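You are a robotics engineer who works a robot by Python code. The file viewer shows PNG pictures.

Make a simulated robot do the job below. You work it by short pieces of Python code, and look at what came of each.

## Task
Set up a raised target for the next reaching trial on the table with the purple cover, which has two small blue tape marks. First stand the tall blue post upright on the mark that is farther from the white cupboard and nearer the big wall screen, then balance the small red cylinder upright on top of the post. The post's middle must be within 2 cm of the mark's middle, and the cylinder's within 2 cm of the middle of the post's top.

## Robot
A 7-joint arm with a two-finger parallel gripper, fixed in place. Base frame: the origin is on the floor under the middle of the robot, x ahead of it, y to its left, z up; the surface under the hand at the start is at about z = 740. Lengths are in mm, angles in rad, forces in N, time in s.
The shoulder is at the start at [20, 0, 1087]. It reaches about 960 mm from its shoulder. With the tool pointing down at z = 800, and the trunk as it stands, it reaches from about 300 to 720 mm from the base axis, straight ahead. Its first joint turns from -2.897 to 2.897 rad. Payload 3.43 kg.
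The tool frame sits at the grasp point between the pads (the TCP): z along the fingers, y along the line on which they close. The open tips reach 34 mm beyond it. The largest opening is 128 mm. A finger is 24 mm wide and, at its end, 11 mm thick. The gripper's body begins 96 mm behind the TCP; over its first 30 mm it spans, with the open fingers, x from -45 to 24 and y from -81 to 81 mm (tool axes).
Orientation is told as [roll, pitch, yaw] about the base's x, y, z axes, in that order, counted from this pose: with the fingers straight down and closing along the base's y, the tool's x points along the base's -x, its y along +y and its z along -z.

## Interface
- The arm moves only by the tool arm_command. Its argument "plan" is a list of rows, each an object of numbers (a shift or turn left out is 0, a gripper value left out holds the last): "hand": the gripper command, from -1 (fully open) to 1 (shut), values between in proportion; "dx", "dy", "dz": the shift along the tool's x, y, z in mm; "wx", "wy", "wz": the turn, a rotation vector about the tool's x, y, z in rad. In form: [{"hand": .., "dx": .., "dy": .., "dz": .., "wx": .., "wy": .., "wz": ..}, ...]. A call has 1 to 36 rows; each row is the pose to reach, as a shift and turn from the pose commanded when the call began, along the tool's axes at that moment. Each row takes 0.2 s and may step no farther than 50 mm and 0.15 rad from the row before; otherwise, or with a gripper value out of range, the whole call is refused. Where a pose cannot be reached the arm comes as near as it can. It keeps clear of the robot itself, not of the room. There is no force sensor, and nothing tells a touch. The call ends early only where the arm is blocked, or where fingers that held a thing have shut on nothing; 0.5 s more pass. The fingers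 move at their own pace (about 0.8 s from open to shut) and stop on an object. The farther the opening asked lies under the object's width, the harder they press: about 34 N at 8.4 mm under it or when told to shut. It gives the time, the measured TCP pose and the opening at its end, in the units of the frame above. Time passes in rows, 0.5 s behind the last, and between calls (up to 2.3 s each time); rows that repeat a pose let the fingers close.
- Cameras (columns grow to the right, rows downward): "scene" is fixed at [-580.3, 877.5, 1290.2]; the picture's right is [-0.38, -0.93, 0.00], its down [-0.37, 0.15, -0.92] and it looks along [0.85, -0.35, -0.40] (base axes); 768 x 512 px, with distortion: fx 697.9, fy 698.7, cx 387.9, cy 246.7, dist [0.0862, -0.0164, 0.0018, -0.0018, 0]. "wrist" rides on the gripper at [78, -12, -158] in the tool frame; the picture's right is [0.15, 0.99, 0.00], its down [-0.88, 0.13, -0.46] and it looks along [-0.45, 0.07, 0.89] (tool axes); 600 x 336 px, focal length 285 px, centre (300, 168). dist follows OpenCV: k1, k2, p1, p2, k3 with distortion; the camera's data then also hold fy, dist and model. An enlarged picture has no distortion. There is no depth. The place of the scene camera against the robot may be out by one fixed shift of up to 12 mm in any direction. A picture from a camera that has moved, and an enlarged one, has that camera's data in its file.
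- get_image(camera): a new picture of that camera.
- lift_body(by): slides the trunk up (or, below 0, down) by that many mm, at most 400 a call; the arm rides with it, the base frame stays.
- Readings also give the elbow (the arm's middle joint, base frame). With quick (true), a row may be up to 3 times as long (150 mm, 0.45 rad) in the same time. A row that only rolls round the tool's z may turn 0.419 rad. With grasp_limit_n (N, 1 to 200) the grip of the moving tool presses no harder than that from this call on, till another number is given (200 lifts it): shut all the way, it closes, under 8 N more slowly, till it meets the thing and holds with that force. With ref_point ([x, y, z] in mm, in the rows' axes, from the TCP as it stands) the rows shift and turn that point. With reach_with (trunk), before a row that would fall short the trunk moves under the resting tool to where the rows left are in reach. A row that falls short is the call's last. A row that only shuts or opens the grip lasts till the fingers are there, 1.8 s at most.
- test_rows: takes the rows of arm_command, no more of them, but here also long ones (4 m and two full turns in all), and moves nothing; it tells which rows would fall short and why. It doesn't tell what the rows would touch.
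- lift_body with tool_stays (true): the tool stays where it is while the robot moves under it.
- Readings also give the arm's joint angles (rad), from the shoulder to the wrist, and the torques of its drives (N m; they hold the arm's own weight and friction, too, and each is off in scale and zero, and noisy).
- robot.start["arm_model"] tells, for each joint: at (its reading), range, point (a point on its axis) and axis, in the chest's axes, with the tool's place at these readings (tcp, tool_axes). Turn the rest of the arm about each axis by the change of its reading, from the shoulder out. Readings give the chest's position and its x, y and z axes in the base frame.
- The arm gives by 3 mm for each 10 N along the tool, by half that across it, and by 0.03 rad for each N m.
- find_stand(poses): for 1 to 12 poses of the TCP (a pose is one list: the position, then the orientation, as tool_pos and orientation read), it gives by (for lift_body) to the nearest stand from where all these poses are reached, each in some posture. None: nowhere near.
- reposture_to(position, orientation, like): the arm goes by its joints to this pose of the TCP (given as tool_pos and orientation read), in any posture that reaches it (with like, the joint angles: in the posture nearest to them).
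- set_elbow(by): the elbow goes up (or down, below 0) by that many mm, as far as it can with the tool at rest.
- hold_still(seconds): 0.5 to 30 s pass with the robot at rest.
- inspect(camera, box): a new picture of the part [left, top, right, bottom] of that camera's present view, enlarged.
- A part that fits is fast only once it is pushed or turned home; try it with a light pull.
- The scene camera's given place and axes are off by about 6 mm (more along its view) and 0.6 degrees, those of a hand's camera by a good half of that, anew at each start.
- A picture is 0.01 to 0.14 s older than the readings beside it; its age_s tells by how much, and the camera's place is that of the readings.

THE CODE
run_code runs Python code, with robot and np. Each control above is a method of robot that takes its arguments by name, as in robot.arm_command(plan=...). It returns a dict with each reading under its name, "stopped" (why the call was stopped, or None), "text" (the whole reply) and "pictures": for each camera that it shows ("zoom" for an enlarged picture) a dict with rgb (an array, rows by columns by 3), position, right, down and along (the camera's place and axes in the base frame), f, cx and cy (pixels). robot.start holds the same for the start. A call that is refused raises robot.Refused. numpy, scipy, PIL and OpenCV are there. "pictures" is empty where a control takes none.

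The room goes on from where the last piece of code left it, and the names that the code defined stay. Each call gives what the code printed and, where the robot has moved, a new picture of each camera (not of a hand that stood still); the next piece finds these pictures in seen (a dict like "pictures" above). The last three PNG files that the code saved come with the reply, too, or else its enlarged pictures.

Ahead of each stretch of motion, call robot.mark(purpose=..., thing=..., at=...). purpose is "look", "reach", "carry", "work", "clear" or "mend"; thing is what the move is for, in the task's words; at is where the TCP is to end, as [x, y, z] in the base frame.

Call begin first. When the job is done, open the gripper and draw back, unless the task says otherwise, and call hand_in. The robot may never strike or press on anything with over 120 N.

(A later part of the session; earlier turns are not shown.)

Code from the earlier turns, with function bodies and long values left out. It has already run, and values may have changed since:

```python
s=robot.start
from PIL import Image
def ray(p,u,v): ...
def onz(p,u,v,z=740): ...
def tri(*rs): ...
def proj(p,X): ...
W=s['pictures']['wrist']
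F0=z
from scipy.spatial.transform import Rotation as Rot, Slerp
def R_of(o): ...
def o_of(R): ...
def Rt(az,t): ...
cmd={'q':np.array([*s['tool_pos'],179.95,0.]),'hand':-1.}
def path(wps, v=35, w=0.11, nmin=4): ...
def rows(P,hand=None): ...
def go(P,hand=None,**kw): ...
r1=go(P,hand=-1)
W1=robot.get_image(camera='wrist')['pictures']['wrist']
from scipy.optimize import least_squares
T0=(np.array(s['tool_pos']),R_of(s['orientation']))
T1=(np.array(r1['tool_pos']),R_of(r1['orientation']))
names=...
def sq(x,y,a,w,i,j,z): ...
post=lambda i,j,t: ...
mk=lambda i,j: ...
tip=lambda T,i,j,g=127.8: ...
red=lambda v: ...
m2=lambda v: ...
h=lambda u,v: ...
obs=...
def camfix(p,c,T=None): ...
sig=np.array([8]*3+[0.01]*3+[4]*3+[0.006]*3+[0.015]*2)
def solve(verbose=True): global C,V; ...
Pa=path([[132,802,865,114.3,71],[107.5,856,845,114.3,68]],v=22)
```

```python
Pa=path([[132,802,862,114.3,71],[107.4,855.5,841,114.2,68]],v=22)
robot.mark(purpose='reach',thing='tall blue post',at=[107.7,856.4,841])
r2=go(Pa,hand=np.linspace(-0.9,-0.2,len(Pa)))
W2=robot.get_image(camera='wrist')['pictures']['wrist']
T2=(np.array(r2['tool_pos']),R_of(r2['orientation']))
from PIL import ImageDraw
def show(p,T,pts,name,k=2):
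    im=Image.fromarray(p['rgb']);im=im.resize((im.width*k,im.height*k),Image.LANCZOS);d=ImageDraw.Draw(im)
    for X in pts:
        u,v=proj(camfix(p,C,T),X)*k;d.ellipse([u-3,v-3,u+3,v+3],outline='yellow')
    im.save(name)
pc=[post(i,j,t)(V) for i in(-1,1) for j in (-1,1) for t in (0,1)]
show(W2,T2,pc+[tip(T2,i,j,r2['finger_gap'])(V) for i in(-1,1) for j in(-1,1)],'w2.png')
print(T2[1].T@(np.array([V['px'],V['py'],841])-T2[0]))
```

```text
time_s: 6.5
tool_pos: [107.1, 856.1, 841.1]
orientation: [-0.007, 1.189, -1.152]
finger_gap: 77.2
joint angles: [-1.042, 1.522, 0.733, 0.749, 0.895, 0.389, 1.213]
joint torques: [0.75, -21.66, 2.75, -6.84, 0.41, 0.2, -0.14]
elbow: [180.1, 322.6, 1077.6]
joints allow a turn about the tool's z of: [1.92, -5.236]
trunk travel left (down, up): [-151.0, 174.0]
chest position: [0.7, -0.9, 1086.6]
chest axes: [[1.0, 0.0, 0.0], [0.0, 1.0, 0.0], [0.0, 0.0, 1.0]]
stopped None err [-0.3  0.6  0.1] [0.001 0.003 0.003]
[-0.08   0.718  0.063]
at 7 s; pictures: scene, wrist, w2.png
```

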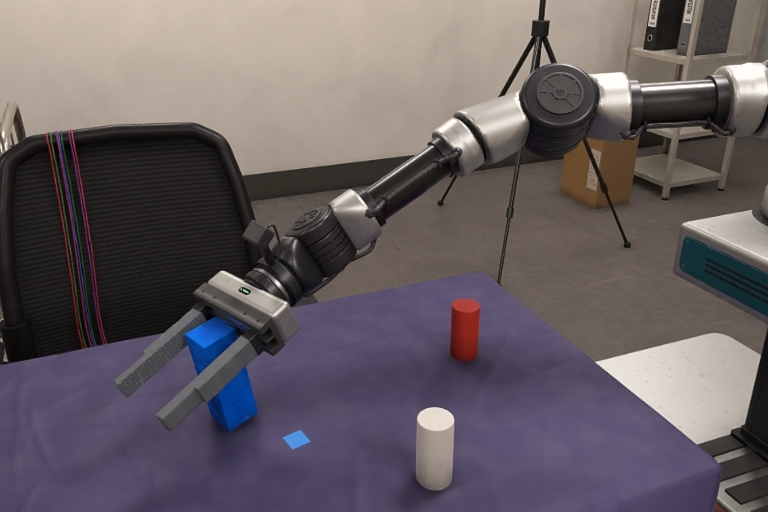

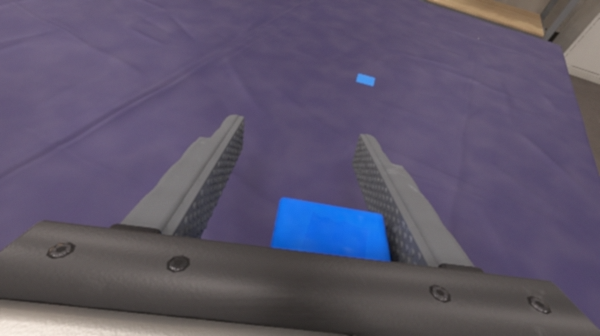

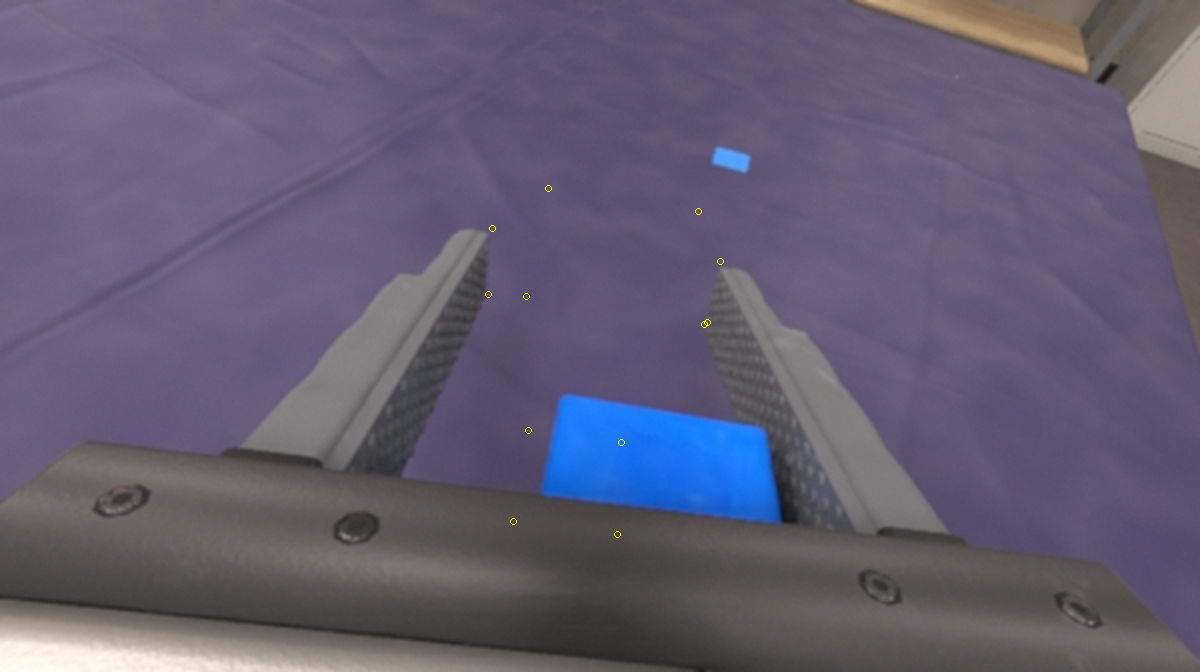

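```python
for i,(c,b) in enumerate([('scene',[100,290,330,450]),('wrist',[210,100,430,280]),('scene',[400,280,520,500])]):
    z=robot.inspect(camera=c,box=b)['pictures']['zoom']
    globals()['U%d'%i]=z
    im=Image.fromarray(z['rgb']);im.resize((im.width*2,im.height*2),Image.LANCZOS).save('z%d.png'%i)
```

```text
at 7 s; pictures: z0.png, z1.png, z2.png
```

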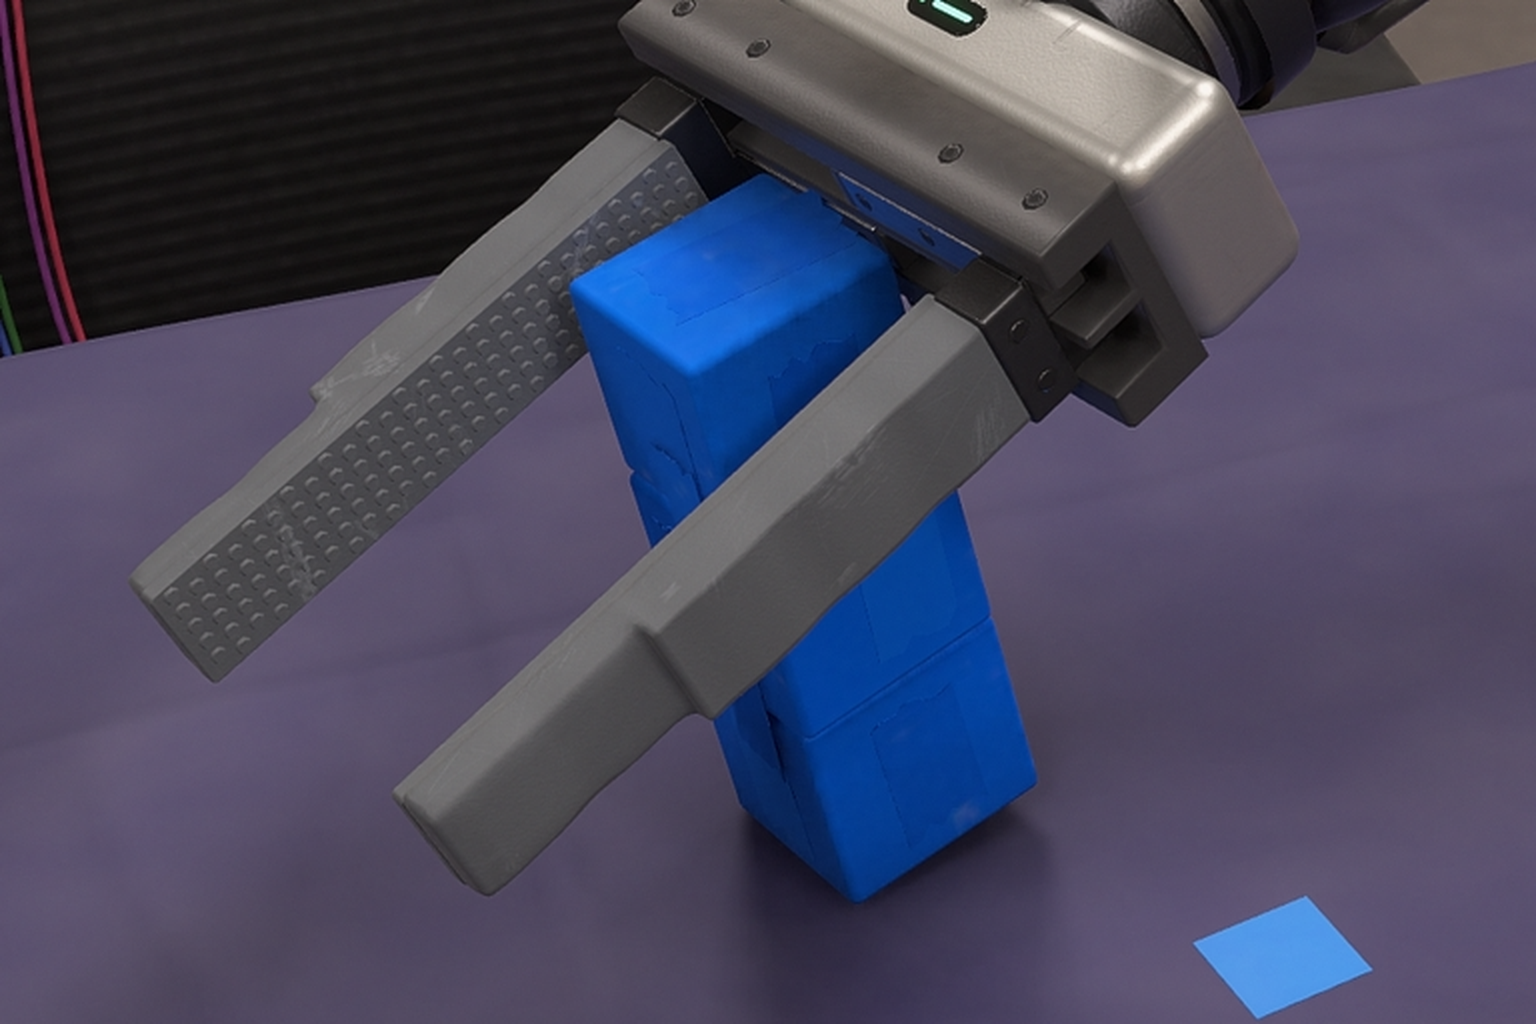

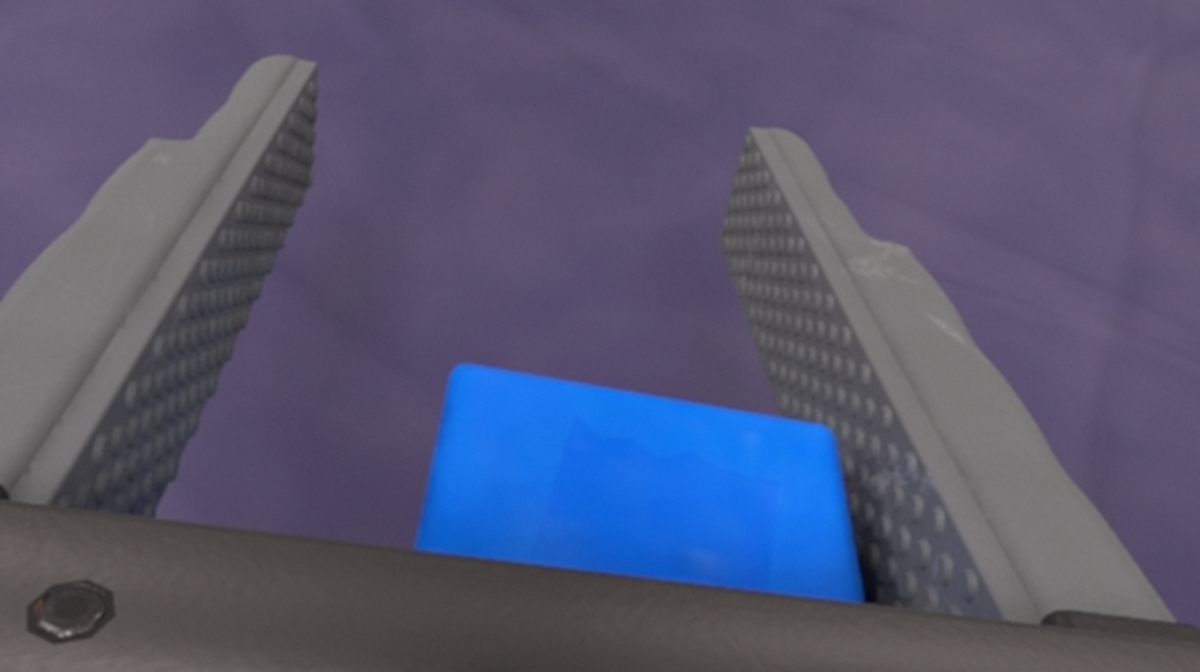

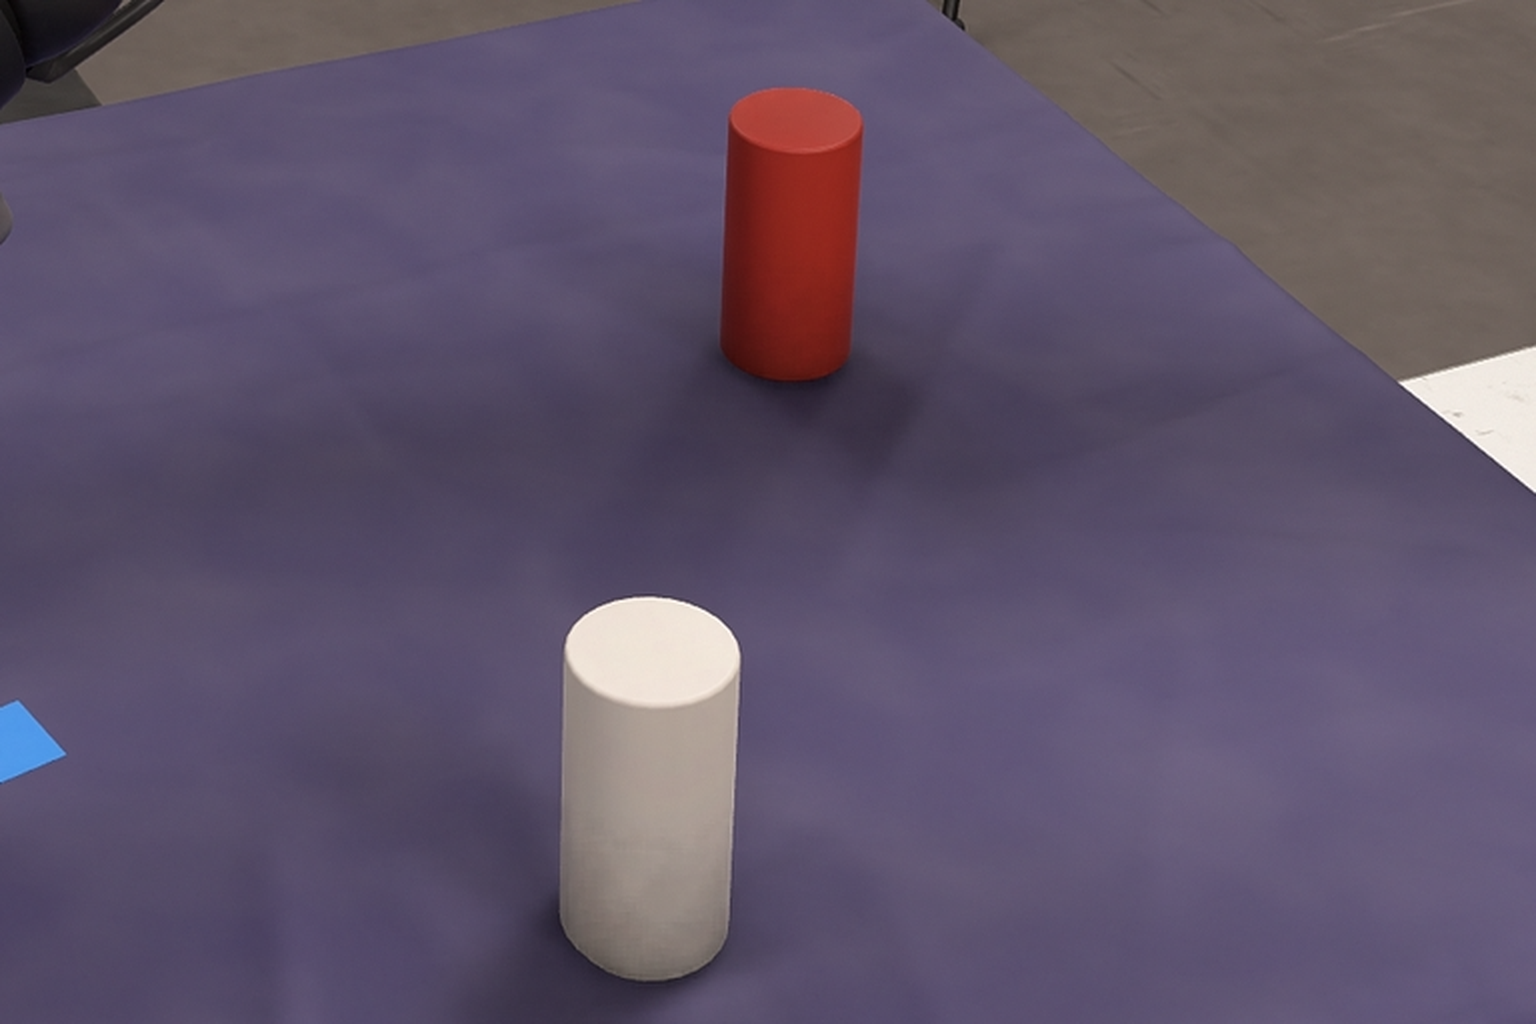

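```python
def fitpost(o,x0,upright=False):
    def pts(x,i,j,t):
        R=Rot.from_euler('xyz',[0,0,x[5]] if upright else x[3:6]).as_matrix()
        return x[:3]+R@np.array([i*V['pw']/2,j*V['pw']/2,t*V['ph']])
    def res(x):
        out=[]
        for p,T,uv,k in o:
            q=camfix(p,C,T);X=pts(x,*k);out+=list((proj(q,X)-uv)/p['f']*((X-q['position'])@q['along']))
        return np.array(out)
    r=least_squares(res,x0,x_scale=[1,1,1,.01,.01,.01])
    print('base',r.x[:3],'deg',np.degrees(r.x[3:]),'top',pts(r.x,0,0,1),'res',r.fun.round(1))
    return r.x,lambda i,j,t:pts(r.x,i,j,t)
o=[(U0,None,h(569,284),(1,1,1)),(U0,None,h(692,372),(-1,1,1)),(U0,None,h(890,258),(-1,-1,1)),(U0,None,h(764,172),(1,-1,1)),
(U0,None,h(739,803),(1,1,0)),(U0,None,h(857,906),(-1,1,0)),(U0,None,h(1038,783),(-1,-1,0)),
(U1,T2,h(452,361),(-1,1,1)),(U1,T2,h(833,427),(1,1,1))]
xp,fp=fitpost(o,np.array([145,785,740,0,0,0.42]))
for t in (0,1):
  for i in(-1,1):
    for j in(-1,1): print((i,j,t),fp(i,j,t),'tool',T2[1].T@(fp(i,j,t)-T2[0]))
```

```text
base [152.964 781.221 743.902] deg [-9.126 -0.365 21.741] top [144.656 799.871 870.896] res [ 0.2  0.2  0.3  0.6  0.5 -0.2  0.5  0.2 -0.1  0.4  0.1 -0.1 -0.  -0.3
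  0.8 -0.4  0.5 -0.8]
(-1, -1, 0) [141.044 754.005 747.119] tool [-127.109  -10.958  -64.275]
(-1, 1, 0) [125.627 792.782 740.416] tool [-117.795   -8.985  -23.097]
(1, -1, 0) [180.301 769.659 747.389] tool [-127.479   31.261  -66.214]
(1, 1, 0) [164.884 808.436 740.685] tool [-118.164   33.233  -25.036]
(-1, -1, 1) [132.736 772.655 874.113] tool [ -1.652 -11.162 -92.643]
(-1, 1, 1) [117.319 811.432 867.41 ] tool [  7.663  -9.19  -51.465]
(1, -1, 1) [171.993 788.31  874.382] tool [ -2.021  31.056 -94.582]
(1, 1, 1) [156.576 827.087 867.679] tool [  7.293  33.029 -53.404]
at 7 s; pictures: none, as the robot has not moved
```

```python
q0=cmd['q'].copy();tg=np.array([153.2,780.5,841])
b=np.array([np.sin(np.radians(21.7)),-np.cos(np.radians(21.7)),0]);l=np.array([-b[1],b[0],0])
D=(tg-q0[:3])@b;L=(tg-q0[:3])@l
ss=np.array([2,5,9,13,16,19,22,26,33,44,57,70,80,85,D])
k=np.clip((ss-24)/(D-24),0,1)
Pm=np.array([[*(q0[:3]+b*a+l*L*f),114.2+(111.7-114.2)*f,68] for a,f in zip(ss,k)])
print(D,L)
robot.mark(purpose='mend',thing='tall blue post',at=[153,781,841])
r3=go(Pm)
T3=(np.array(r3['tool_pos']),R_of(r3['orientation']))
for i,(c,bx) in enumerate([('scene',[130,290,360,450]),('wrist',[190,80,430,270])]):
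    z=robot.inspect(camera=c,box=bx)['pictures']['zoom']
    globals()['A%d'%i]=z
    im=Image.fromarray(z['rgb']);im.resize((im.width*2,im.height*2),Image.LANCZOS).save('z%d.png'%i)
```

```text
86.61934434819547 14.823264980722586
time_s: 9.9
tool_pos: [154.0, 782.2, 840.9]
orientation: [0.001, 1.191, -1.19]
finger_gap: 77.2
joint angles: [-0.688, 1.508, 1.009, 1.204, 0.939, 0.176, 0.855]
joint torques: [2.03, -19.88, 5.14, -3.59, 0.03, 0.81, -0.12]
elbow: [278.6, 253.8, 1089.6]
joints allow a turn about the tool's z of: [2.443, -5.585]
trunk travel left (down, up): [-151.0, 174.0]
chest position: [0.7, -0.9, 1086.6]
chest axes: [[1.0, 0.0, -0.0001], [0.0, 1.0, 0.0001], [0.0001, -0.0001, 1.0]]
stopped None err [ 0.8  1.7 -0.1] [0.004 0.001 0.001]
at 10 s; pictures: scene, wrist, z0.png, z1.png
```

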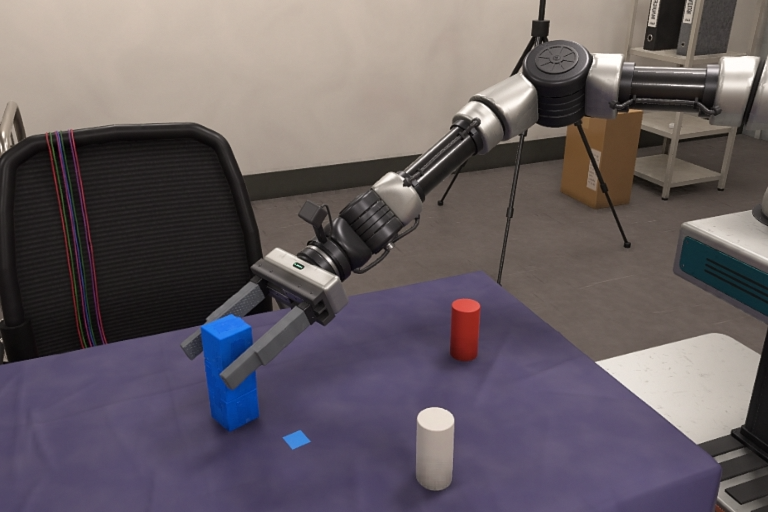

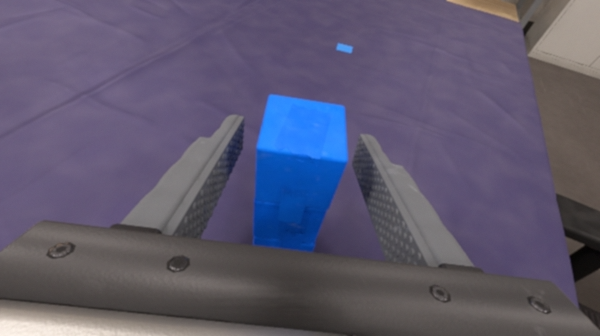

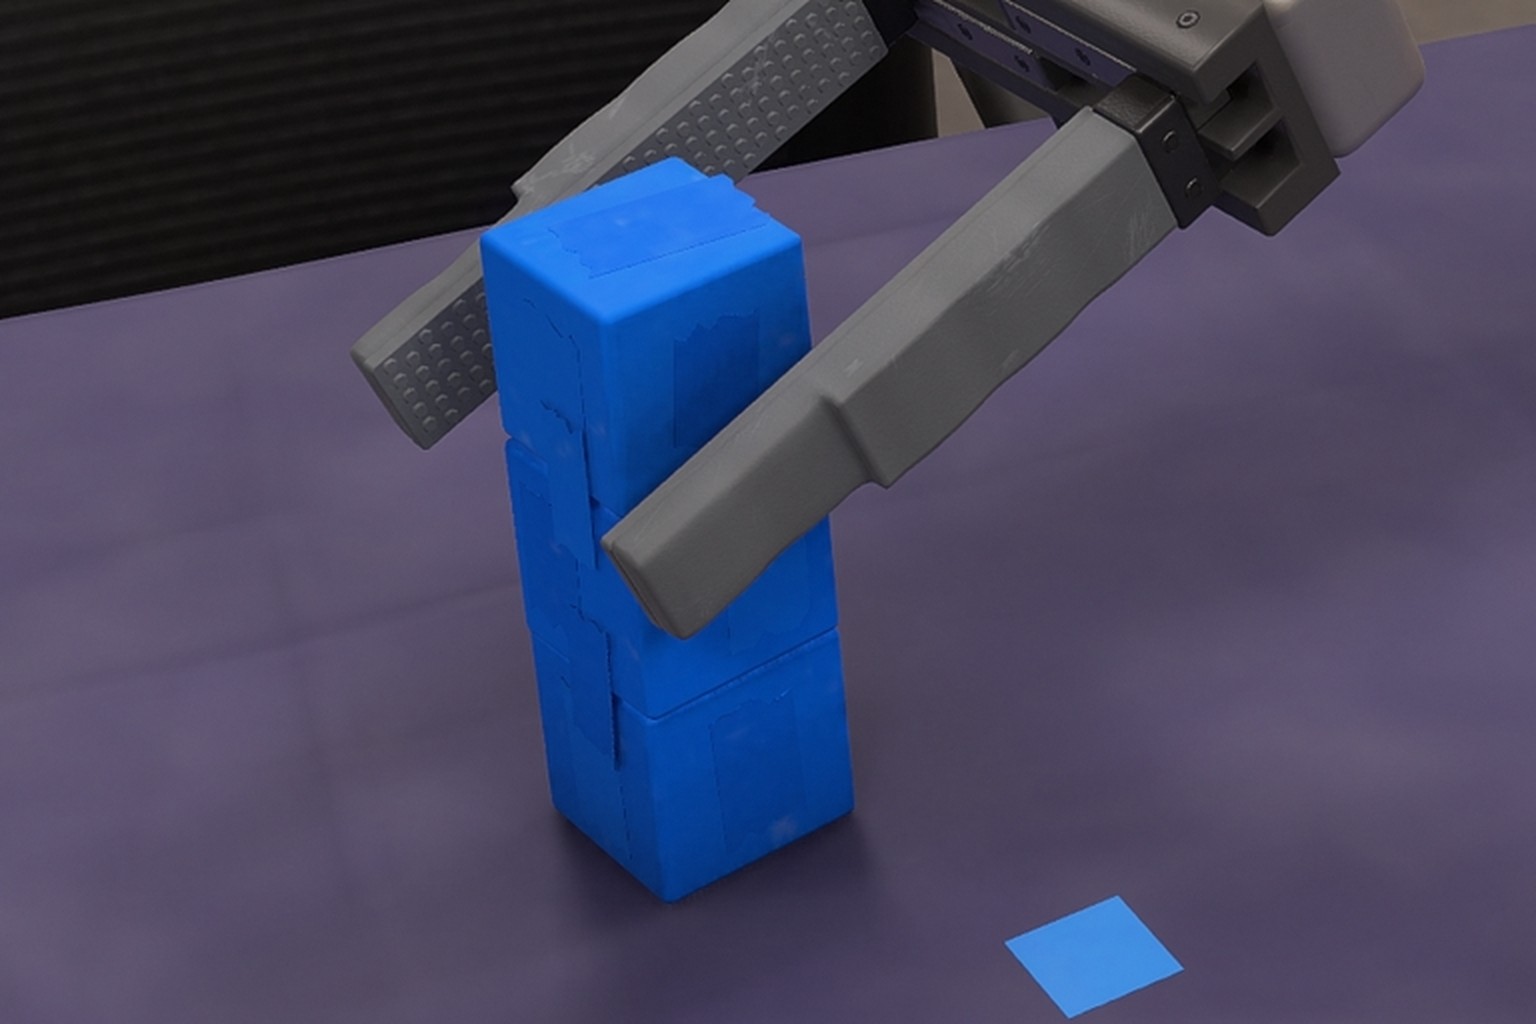

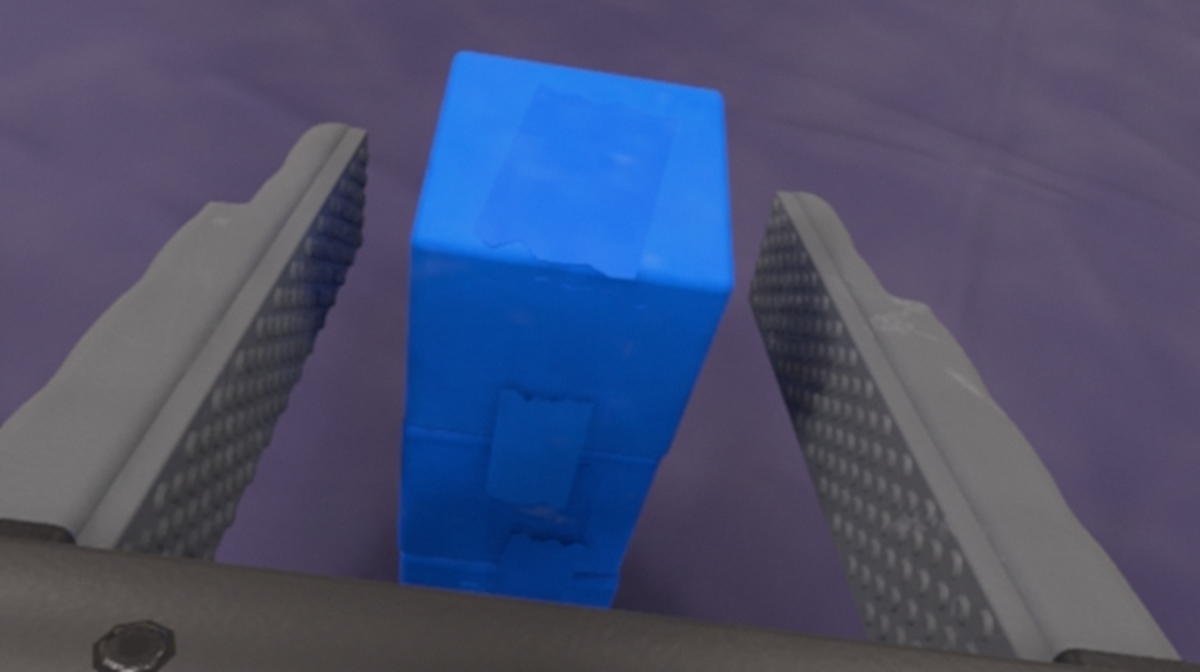

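```python
o=[(A0,None,h(480,237),(1,1,1)),(A0,None,h(603,321),(-1,1,1)),(A0,None,h(802,238),(-1,-1,1)),(A0,None,h(674,155),(1,-1,1)),
(A0,None,h(552,804),(1,1,0)),(A0,None,h(670,906),(-1,1,0)),(A0,None,h(854,811),(-1,-1,0)),
(A1,T3,h(455,50),(-1,1,1)),(A1,T3,h(723,91),(1,1,1)),(A1,T3,h(411,245),(-1,-1,1)),(A1,T3,h(735,291),(1,-1,1))]
xp,fp=fitpost(o,np.array([145,785,740,0,0,0.42]))
off=T3[1].T@(fp(0,0,101/V['ph'])-T3[0]);print(off)
if abs(off[1])<3:
    robot.mark(purpose='reach',thing='tall blue post',at=[153,781,841])
    r4=go([cmd['q']],hand=1,grasp_limit_n=20)
    T4=(np.array(r4['tool_pos']),R_of(r4['orientation']))
    for i,(c,bx) in enumerate([('scene',[130,290,360,450]),('wrist',[190,80,430,270])]):
        z=robot.inspect(camera=c,box=bx)['pictures']['zoom']
        globals()['B%d'%i]=z
        im=Image.fromarray(z['rgb']);im.resize((im.width*2,im.height*2),Image.LANCZOS).save('z%d.png'%i)
```

```text
base [153.012 780.752 740.114] deg [ 0.118 -0.282 21.576] top [152.521 780.273 868.737] res [ 0.4  0.   0.6  0.6  0.6  0.4  0.9  0.7 -0.2  0.4 -0.   0.   0.2 -0.3
  0.6 -0.3  0.5 -0.4  0.6 -0.6  0.7 -0.7]
[-0.241 -1.952 -1.179]
time_s: 11.4
tool_pos: [153.6, 782.0, 841.2]
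orientation: [-0.005, 1.19, -1.193]
finger_gap: 43.5
joint angles: [-0.688, 1.506, 1.009, 1.206, 0.939, 0.176, 0.855]
joint torques: [1.21, -19.42, 5.24, -3.43, -0.04, 0.53, -0.03]
elbow: [278.6, 253.8, 1089.6]
joints allow a turn about the tool's z of: [2.443, -5.585]
trunk travel left (down, up): [-151.0, 174.0]
chest position: [0.7, -0.9, 1086.6]
chest axes: [[1.0, 0.0, 0.0], [0.0, 1.0, 0.0], [0.0, 0.0, 1.0]]
stopped None err [0.4 1.5 0.2] [0.002 0.003 0.004]
at 11 s; pictures: scene, wrist, z0.png, z1.png
```

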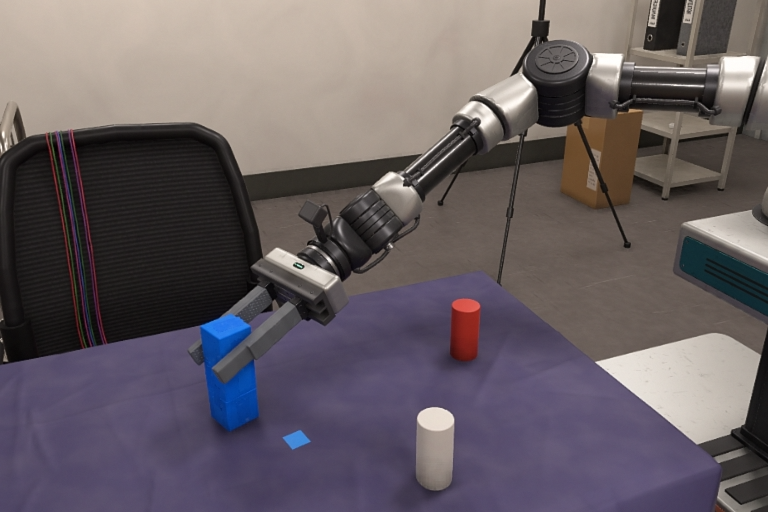

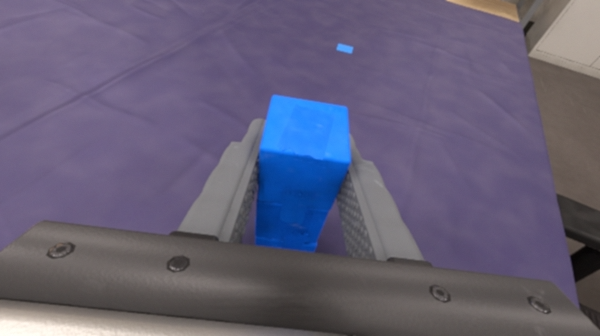

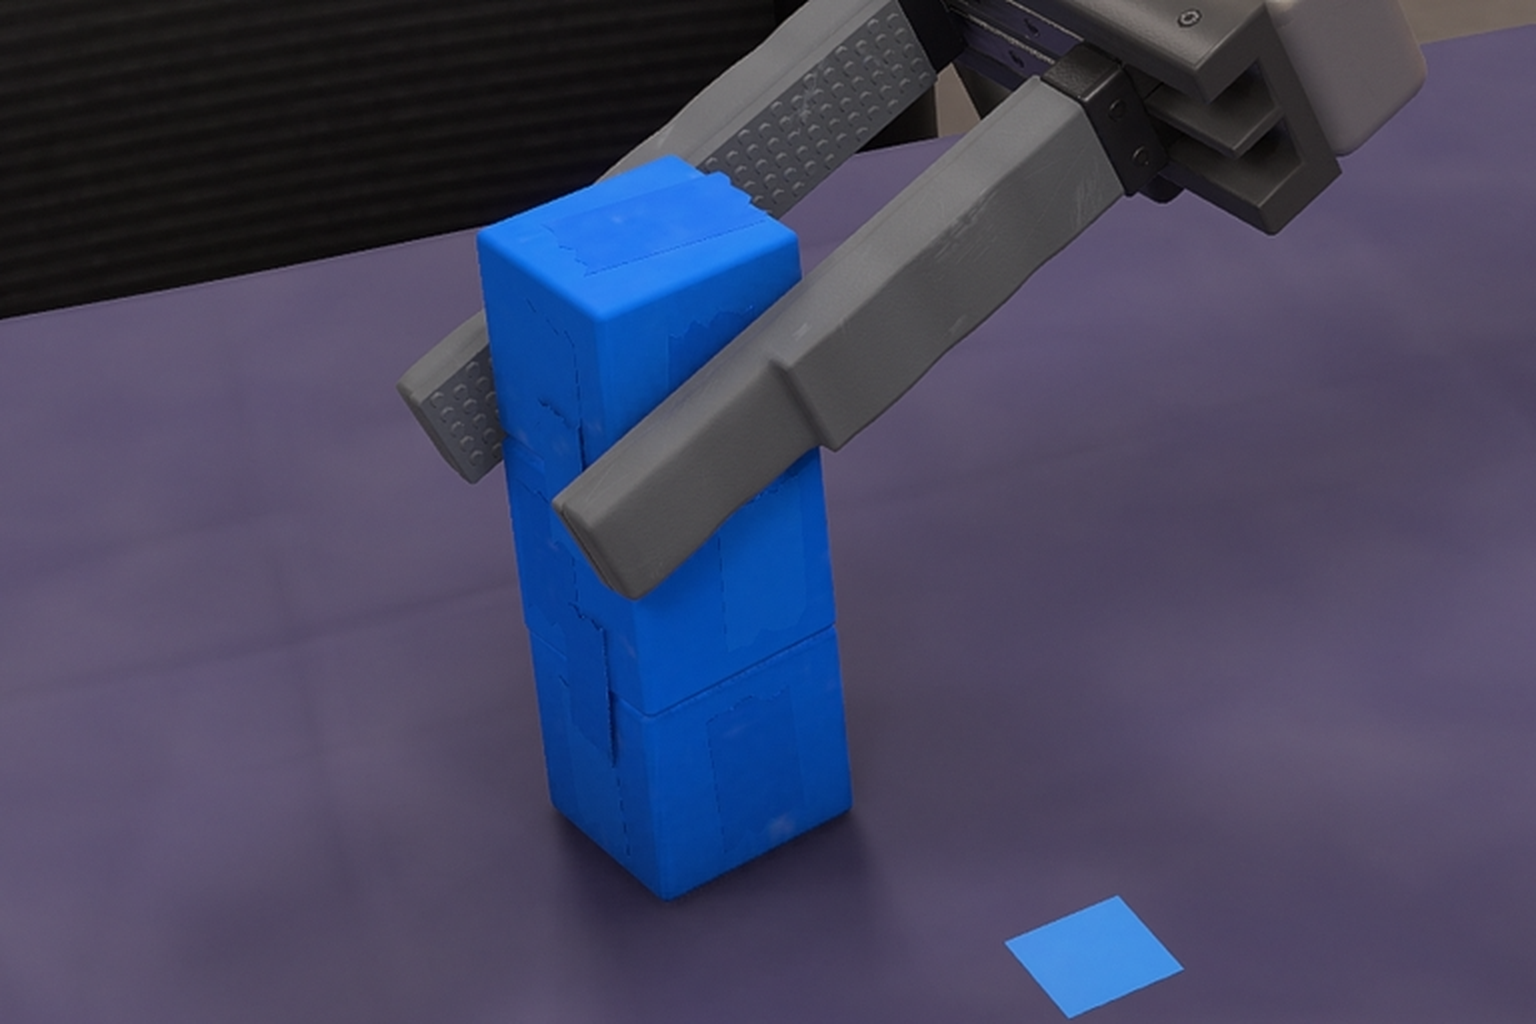

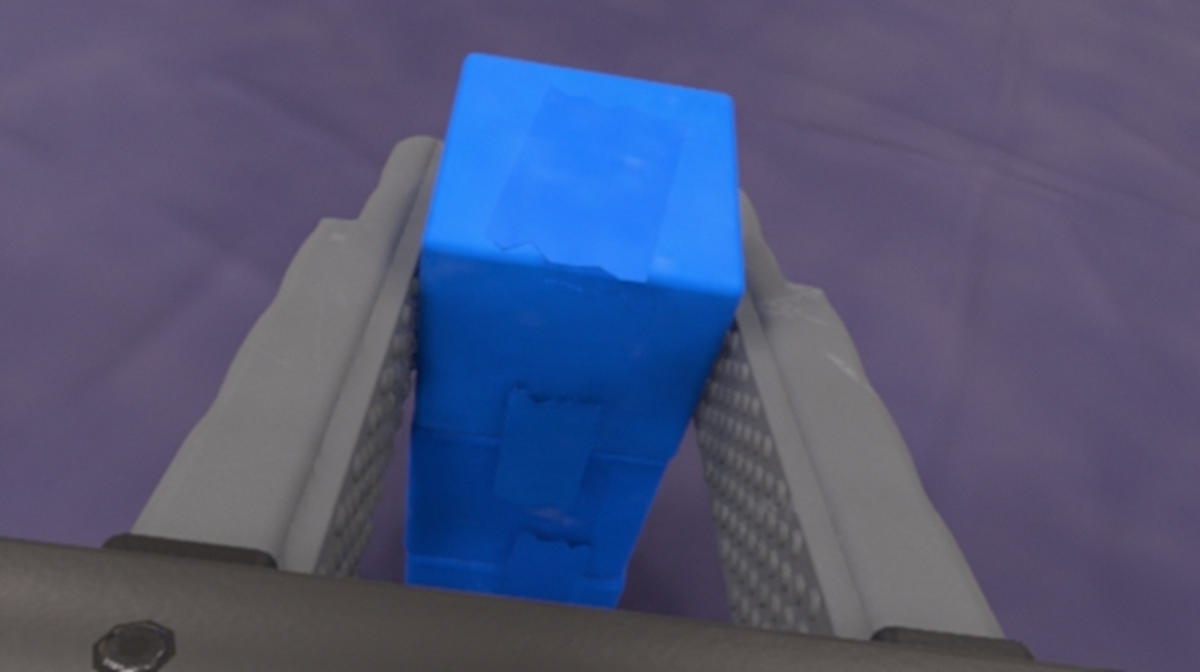

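```python
Pc=np.array([[153.2,780.5,845,111.7,68],[152.5,780,856,111.7,68],[146,774.7,866,111.3,68],[132,763.4,870,110.6,68],[114,749,871,109.7,68],[96,734.4,869,108.8,68],[84,724.8,864,108.2,68],[80,721.5,855,108,68],[79.7,721.3,847,108,68],[79.7,721.3,843,108,68],[79.7,721.3,840.7,108,68]])
t=robot.test_rows(plan=rows(Pc))['text'];print(t)
if 'every row' in t:
    robot.mark(purpose='carry',thing='tall blue post',at=[80.5,722.2,841])
    r5=go(Pc)
    T5=(np.array(r5['tool_pos']),R_of(r5['orientation']))
    for i,(c,bx) in enumerate([('scene',[190,310,420,470]),('wrist',[190,80,430,270])]):
        z=robot.inspect(camera=c,box=bx)['pictures']['zoom']
        globals()['B%d'%i]=z
        im=Image.fromarray(z['rgb']);im.resize((im.width*2,im.height*2),Image.LANCZOS).save('z%d.png'%i)
```

```text
every row is in reach
time_s: 14.0
tool_pos: [80.4, 721.1, 841.2]
orientation: [-0.004, 1.187, -1.258]
finger_gap: 43.5
joint angles: [-0.476, 1.859, 1.449, 1.632, 0.585, -0.377, 0.752]
joint torques: [1.04, -15.44, 6.63, 0.35, -0.63, 1.12, -0.01]
elbow: [308.5, 189.9, 977.3]
joints allow a turn about the tool's z of: [2.618, -6.283]
trunk travel left (down, up): [-151.0, 174.0]
chest position: [0.7, -0.9, 1086.6]
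chest axes: [[1.0, 0.0, 0.0], [0.0, 1.0, 0.0], [0.0, 0.0, 1.0]]
stopped None err [ 0.7 -0.2  0.5] [-0.     0.001  0.002]
at 14 s; pictures: scene, wrist, z0.png, z1.png
```

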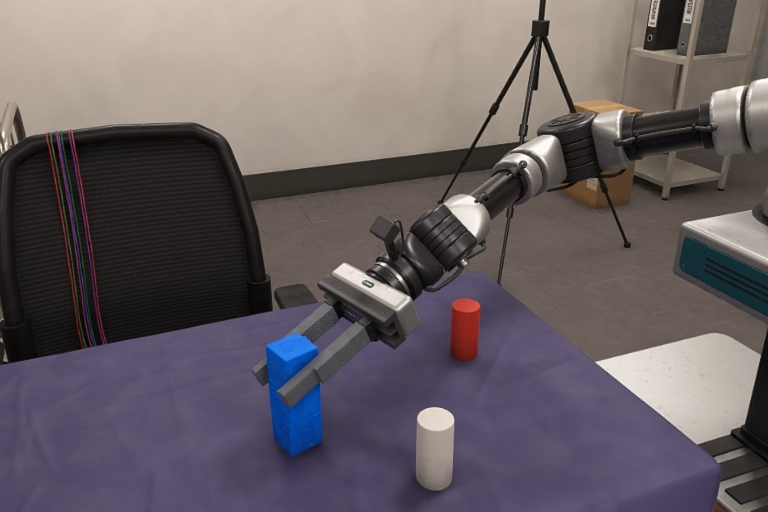

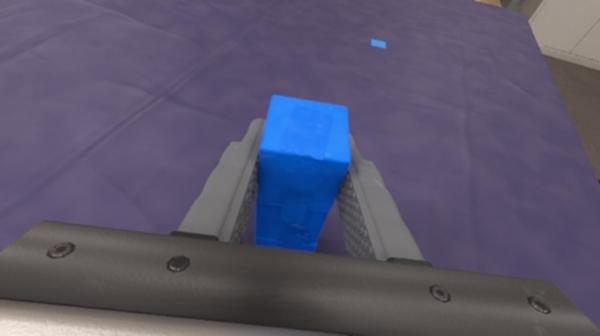

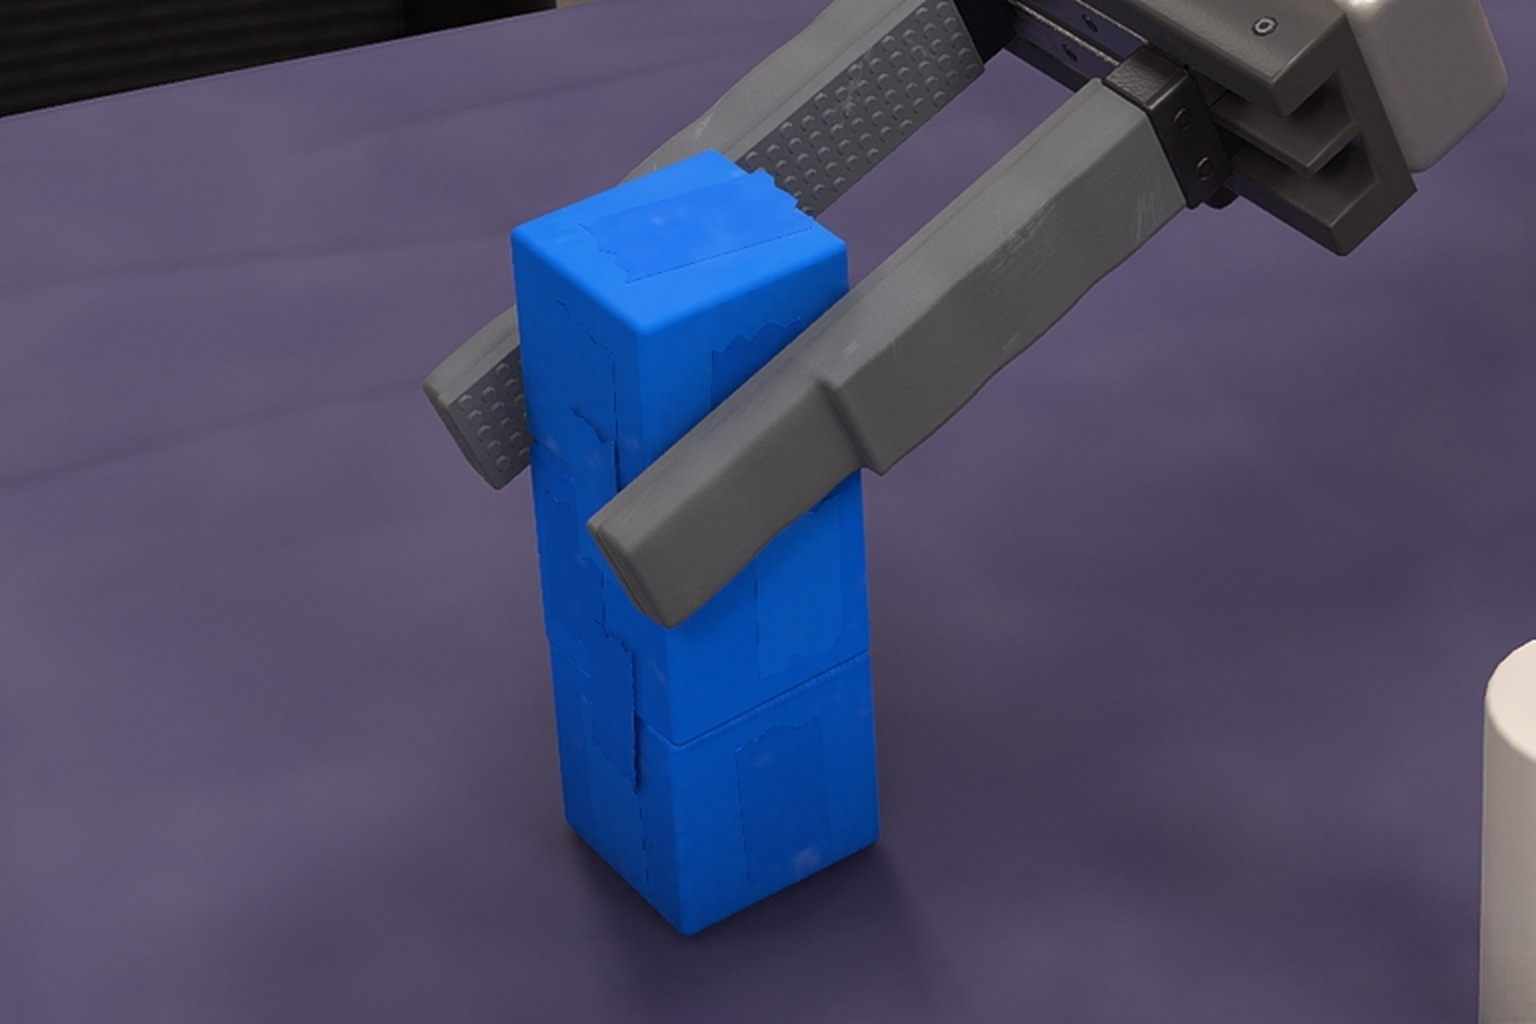

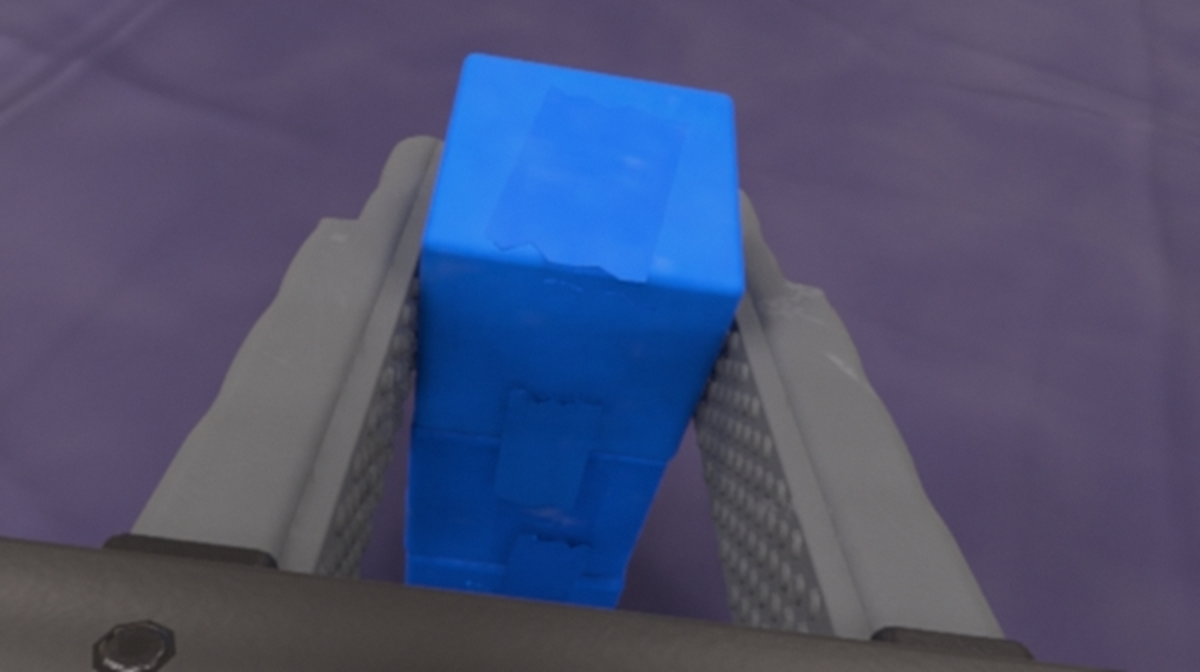

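```python
o=[(B0,None,h(511,232),(1,1,1)),(B0,None,h(640,331),(-1,1,1)),(B0,None,h(847,244),(-1,-1,1)),(B0,None,h(710,148),(1,-1,1)),
(B0,None,h(565,821),(1,1,0)),(B0,None,h(688,939),(-1,1,0)),(B0,None,h(880,839),(-1,-1,0)),
(B1,T5,h(466,52),(-1,1,1)),(B1,T5,h(734,95),(1,1,1)),(B1,T5,h(421,247),(-1,-1,1)),(B1,T5,h(745,294),(1,-1,1))]
xp,fp=fitpost(o,np.array([80,722,740,0,0,0.3]))
print('off mark',xp[:2]-[V['mx'],V['my']])
Pr=path([[101,655,872,108,62],[140,535,900,104,41],[165.5,449.5,880,100,25]],v=32)
print(Pr)
print(robot.test_rows(plan=rows(list(Pr)+[np.array(q) for q in [[165.5,449.5,795,100,25],[165.5,449.5,850,100,25],[120,600,950,100,25],[80,722,955,100,25],[80,722,924,100,25],[90,670,1020,100,25]]]))['text'])
```

```text
base [ 79.413 720.851 740.045] deg [-0.126 -0.14  17.503] top [ 79.027 721.027 868.669] res [ 0.6  0.2  0.9  0.8  0.8  0.8  1.2  0.7 -0.1  0.1  0.1  0.   0.1  0.1
  0.9 -0.4  0.6 -0.7  1.1 -0.7  1.  -0.9]
off mark [-1.063 -1.378]
[[ 81.806 714.716 844.417 108.     67.602]
 [ 88.206 694.744 855.121 108.     66.079]
 [ 97.026 667.318 867.572 108.     63.378]
 [106.228 638.926 877.3   107.871  59.91 ]
 [115.616 610.401 886.456 107.141  55.277]
 [125.121 581.507 894.211 106.004  49.878]
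 [134.649 552.018 899.132 104.707  44.174]
 [143.982 522.085 899.473 103.475  38.647]
 [152.944 492.427 894.588 102.147  33.15 ]
 [160.051 468.321 887.351 100.968  28.598]
 [164.157 454.167 881.948 100.243  25.896]
 [165.5   449.5   880.    100.     25.   ]]
every row is in reach
at 14 s; pictures: scene, wrist
```

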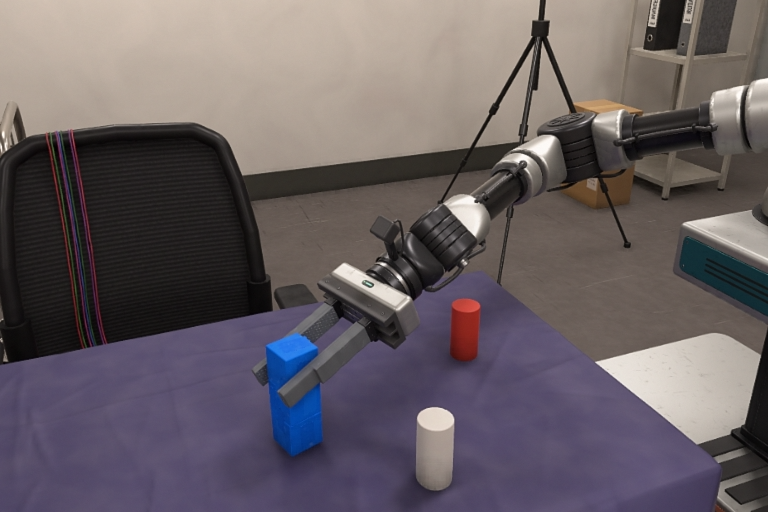

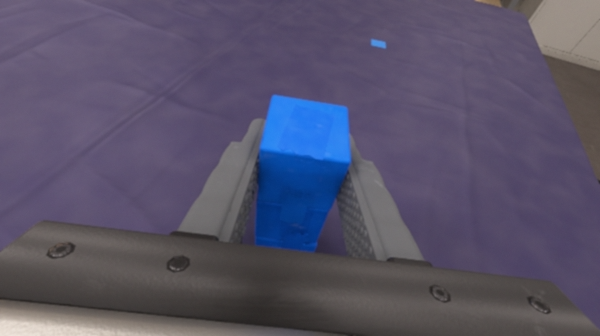

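```python
robot.mark(purpose='clear',thing='tall blue post',at=[80,721,841])
r=go([cmd['q']],hand=-0.35)
if r['finger_gap']>75:
    robot.mark(purpose='reach',thing='small red cylinder',at=[166,450,796])
    r6=go(Pr)
    T6=(np.array(r6['tool_pos']),R_of(r6['orientation']))
    for i,(c,bx) in enumerate([('scene',[230,220,530,470]),('wrist',[190,100,430,290])]):
        z=robot.inspect(camera=c,box=bx)['pictures']['zoom']
        globals()['D%d'%i]=z
        im=Image.fromarray(z['rgb']);im.resize((im.width*2,im.height*2),Image.LANCZOS).save('z%d.png'%i)
```

```text
time_s: 14.8
tool_pos: [78.6, 721.5, 840.1]
orientation: [-0.002, 1.185, -1.257]
finger_gap: 86.1
joint angles: [-0.476, 1.859, 1.447, 1.63, 0.585, -0.377, 0.752]
joint torques: [1.48, -16.19, 6.29, 1.05, -0.53, 0.76, -0.01]
elbow: [305.4, 190.0, 979.3]
joints allow a turn about the tool's z of: [2.618, -6.283]
trunk travel left (down, up): [-151.0, 174.0]
chest position: [0.7, -0.9, 1086.6]
chest axes: [[1.0, 0.0, 0.0], [0.0, 1.0, 0.0], [0.0, 0.0, 1.0]]
stopped None err [-1.1  0.2 -0.6] [-0.002  0.     0.001]
time_s: 17.7
tool_pos: [164.0, 450.1, 879.1]
orientation: [0.0, 0.443, -1.396]
finger_gap: 86.1
joint angles: [-0.073, 1.138, 1.381, 2.215, 1.559, -0.785, 0.602]
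joint torques: [1.57, -11.75, 4.31, -3.24, -0.35, 0.35, -0.04]
elbow: [344.2, 58.3, 1233.8]
joints allow a turn about the tool's z of: [3.316, -3.491]
trunk travel left (down, up): [-151.0, 174.0]
chest position: [-0.3, -0.0, 1086.4]
chest axes: [[1.0, 0.0, 0.0], [0.0, 1.0, 0.0], [0.0, 0.0, 1.0]]
stopped None err [-1.5  0.6 -0.9] [0.007 0.001 0.   ]
at 18 s; pictures: scene, wrist, z0.png, z1.png
```

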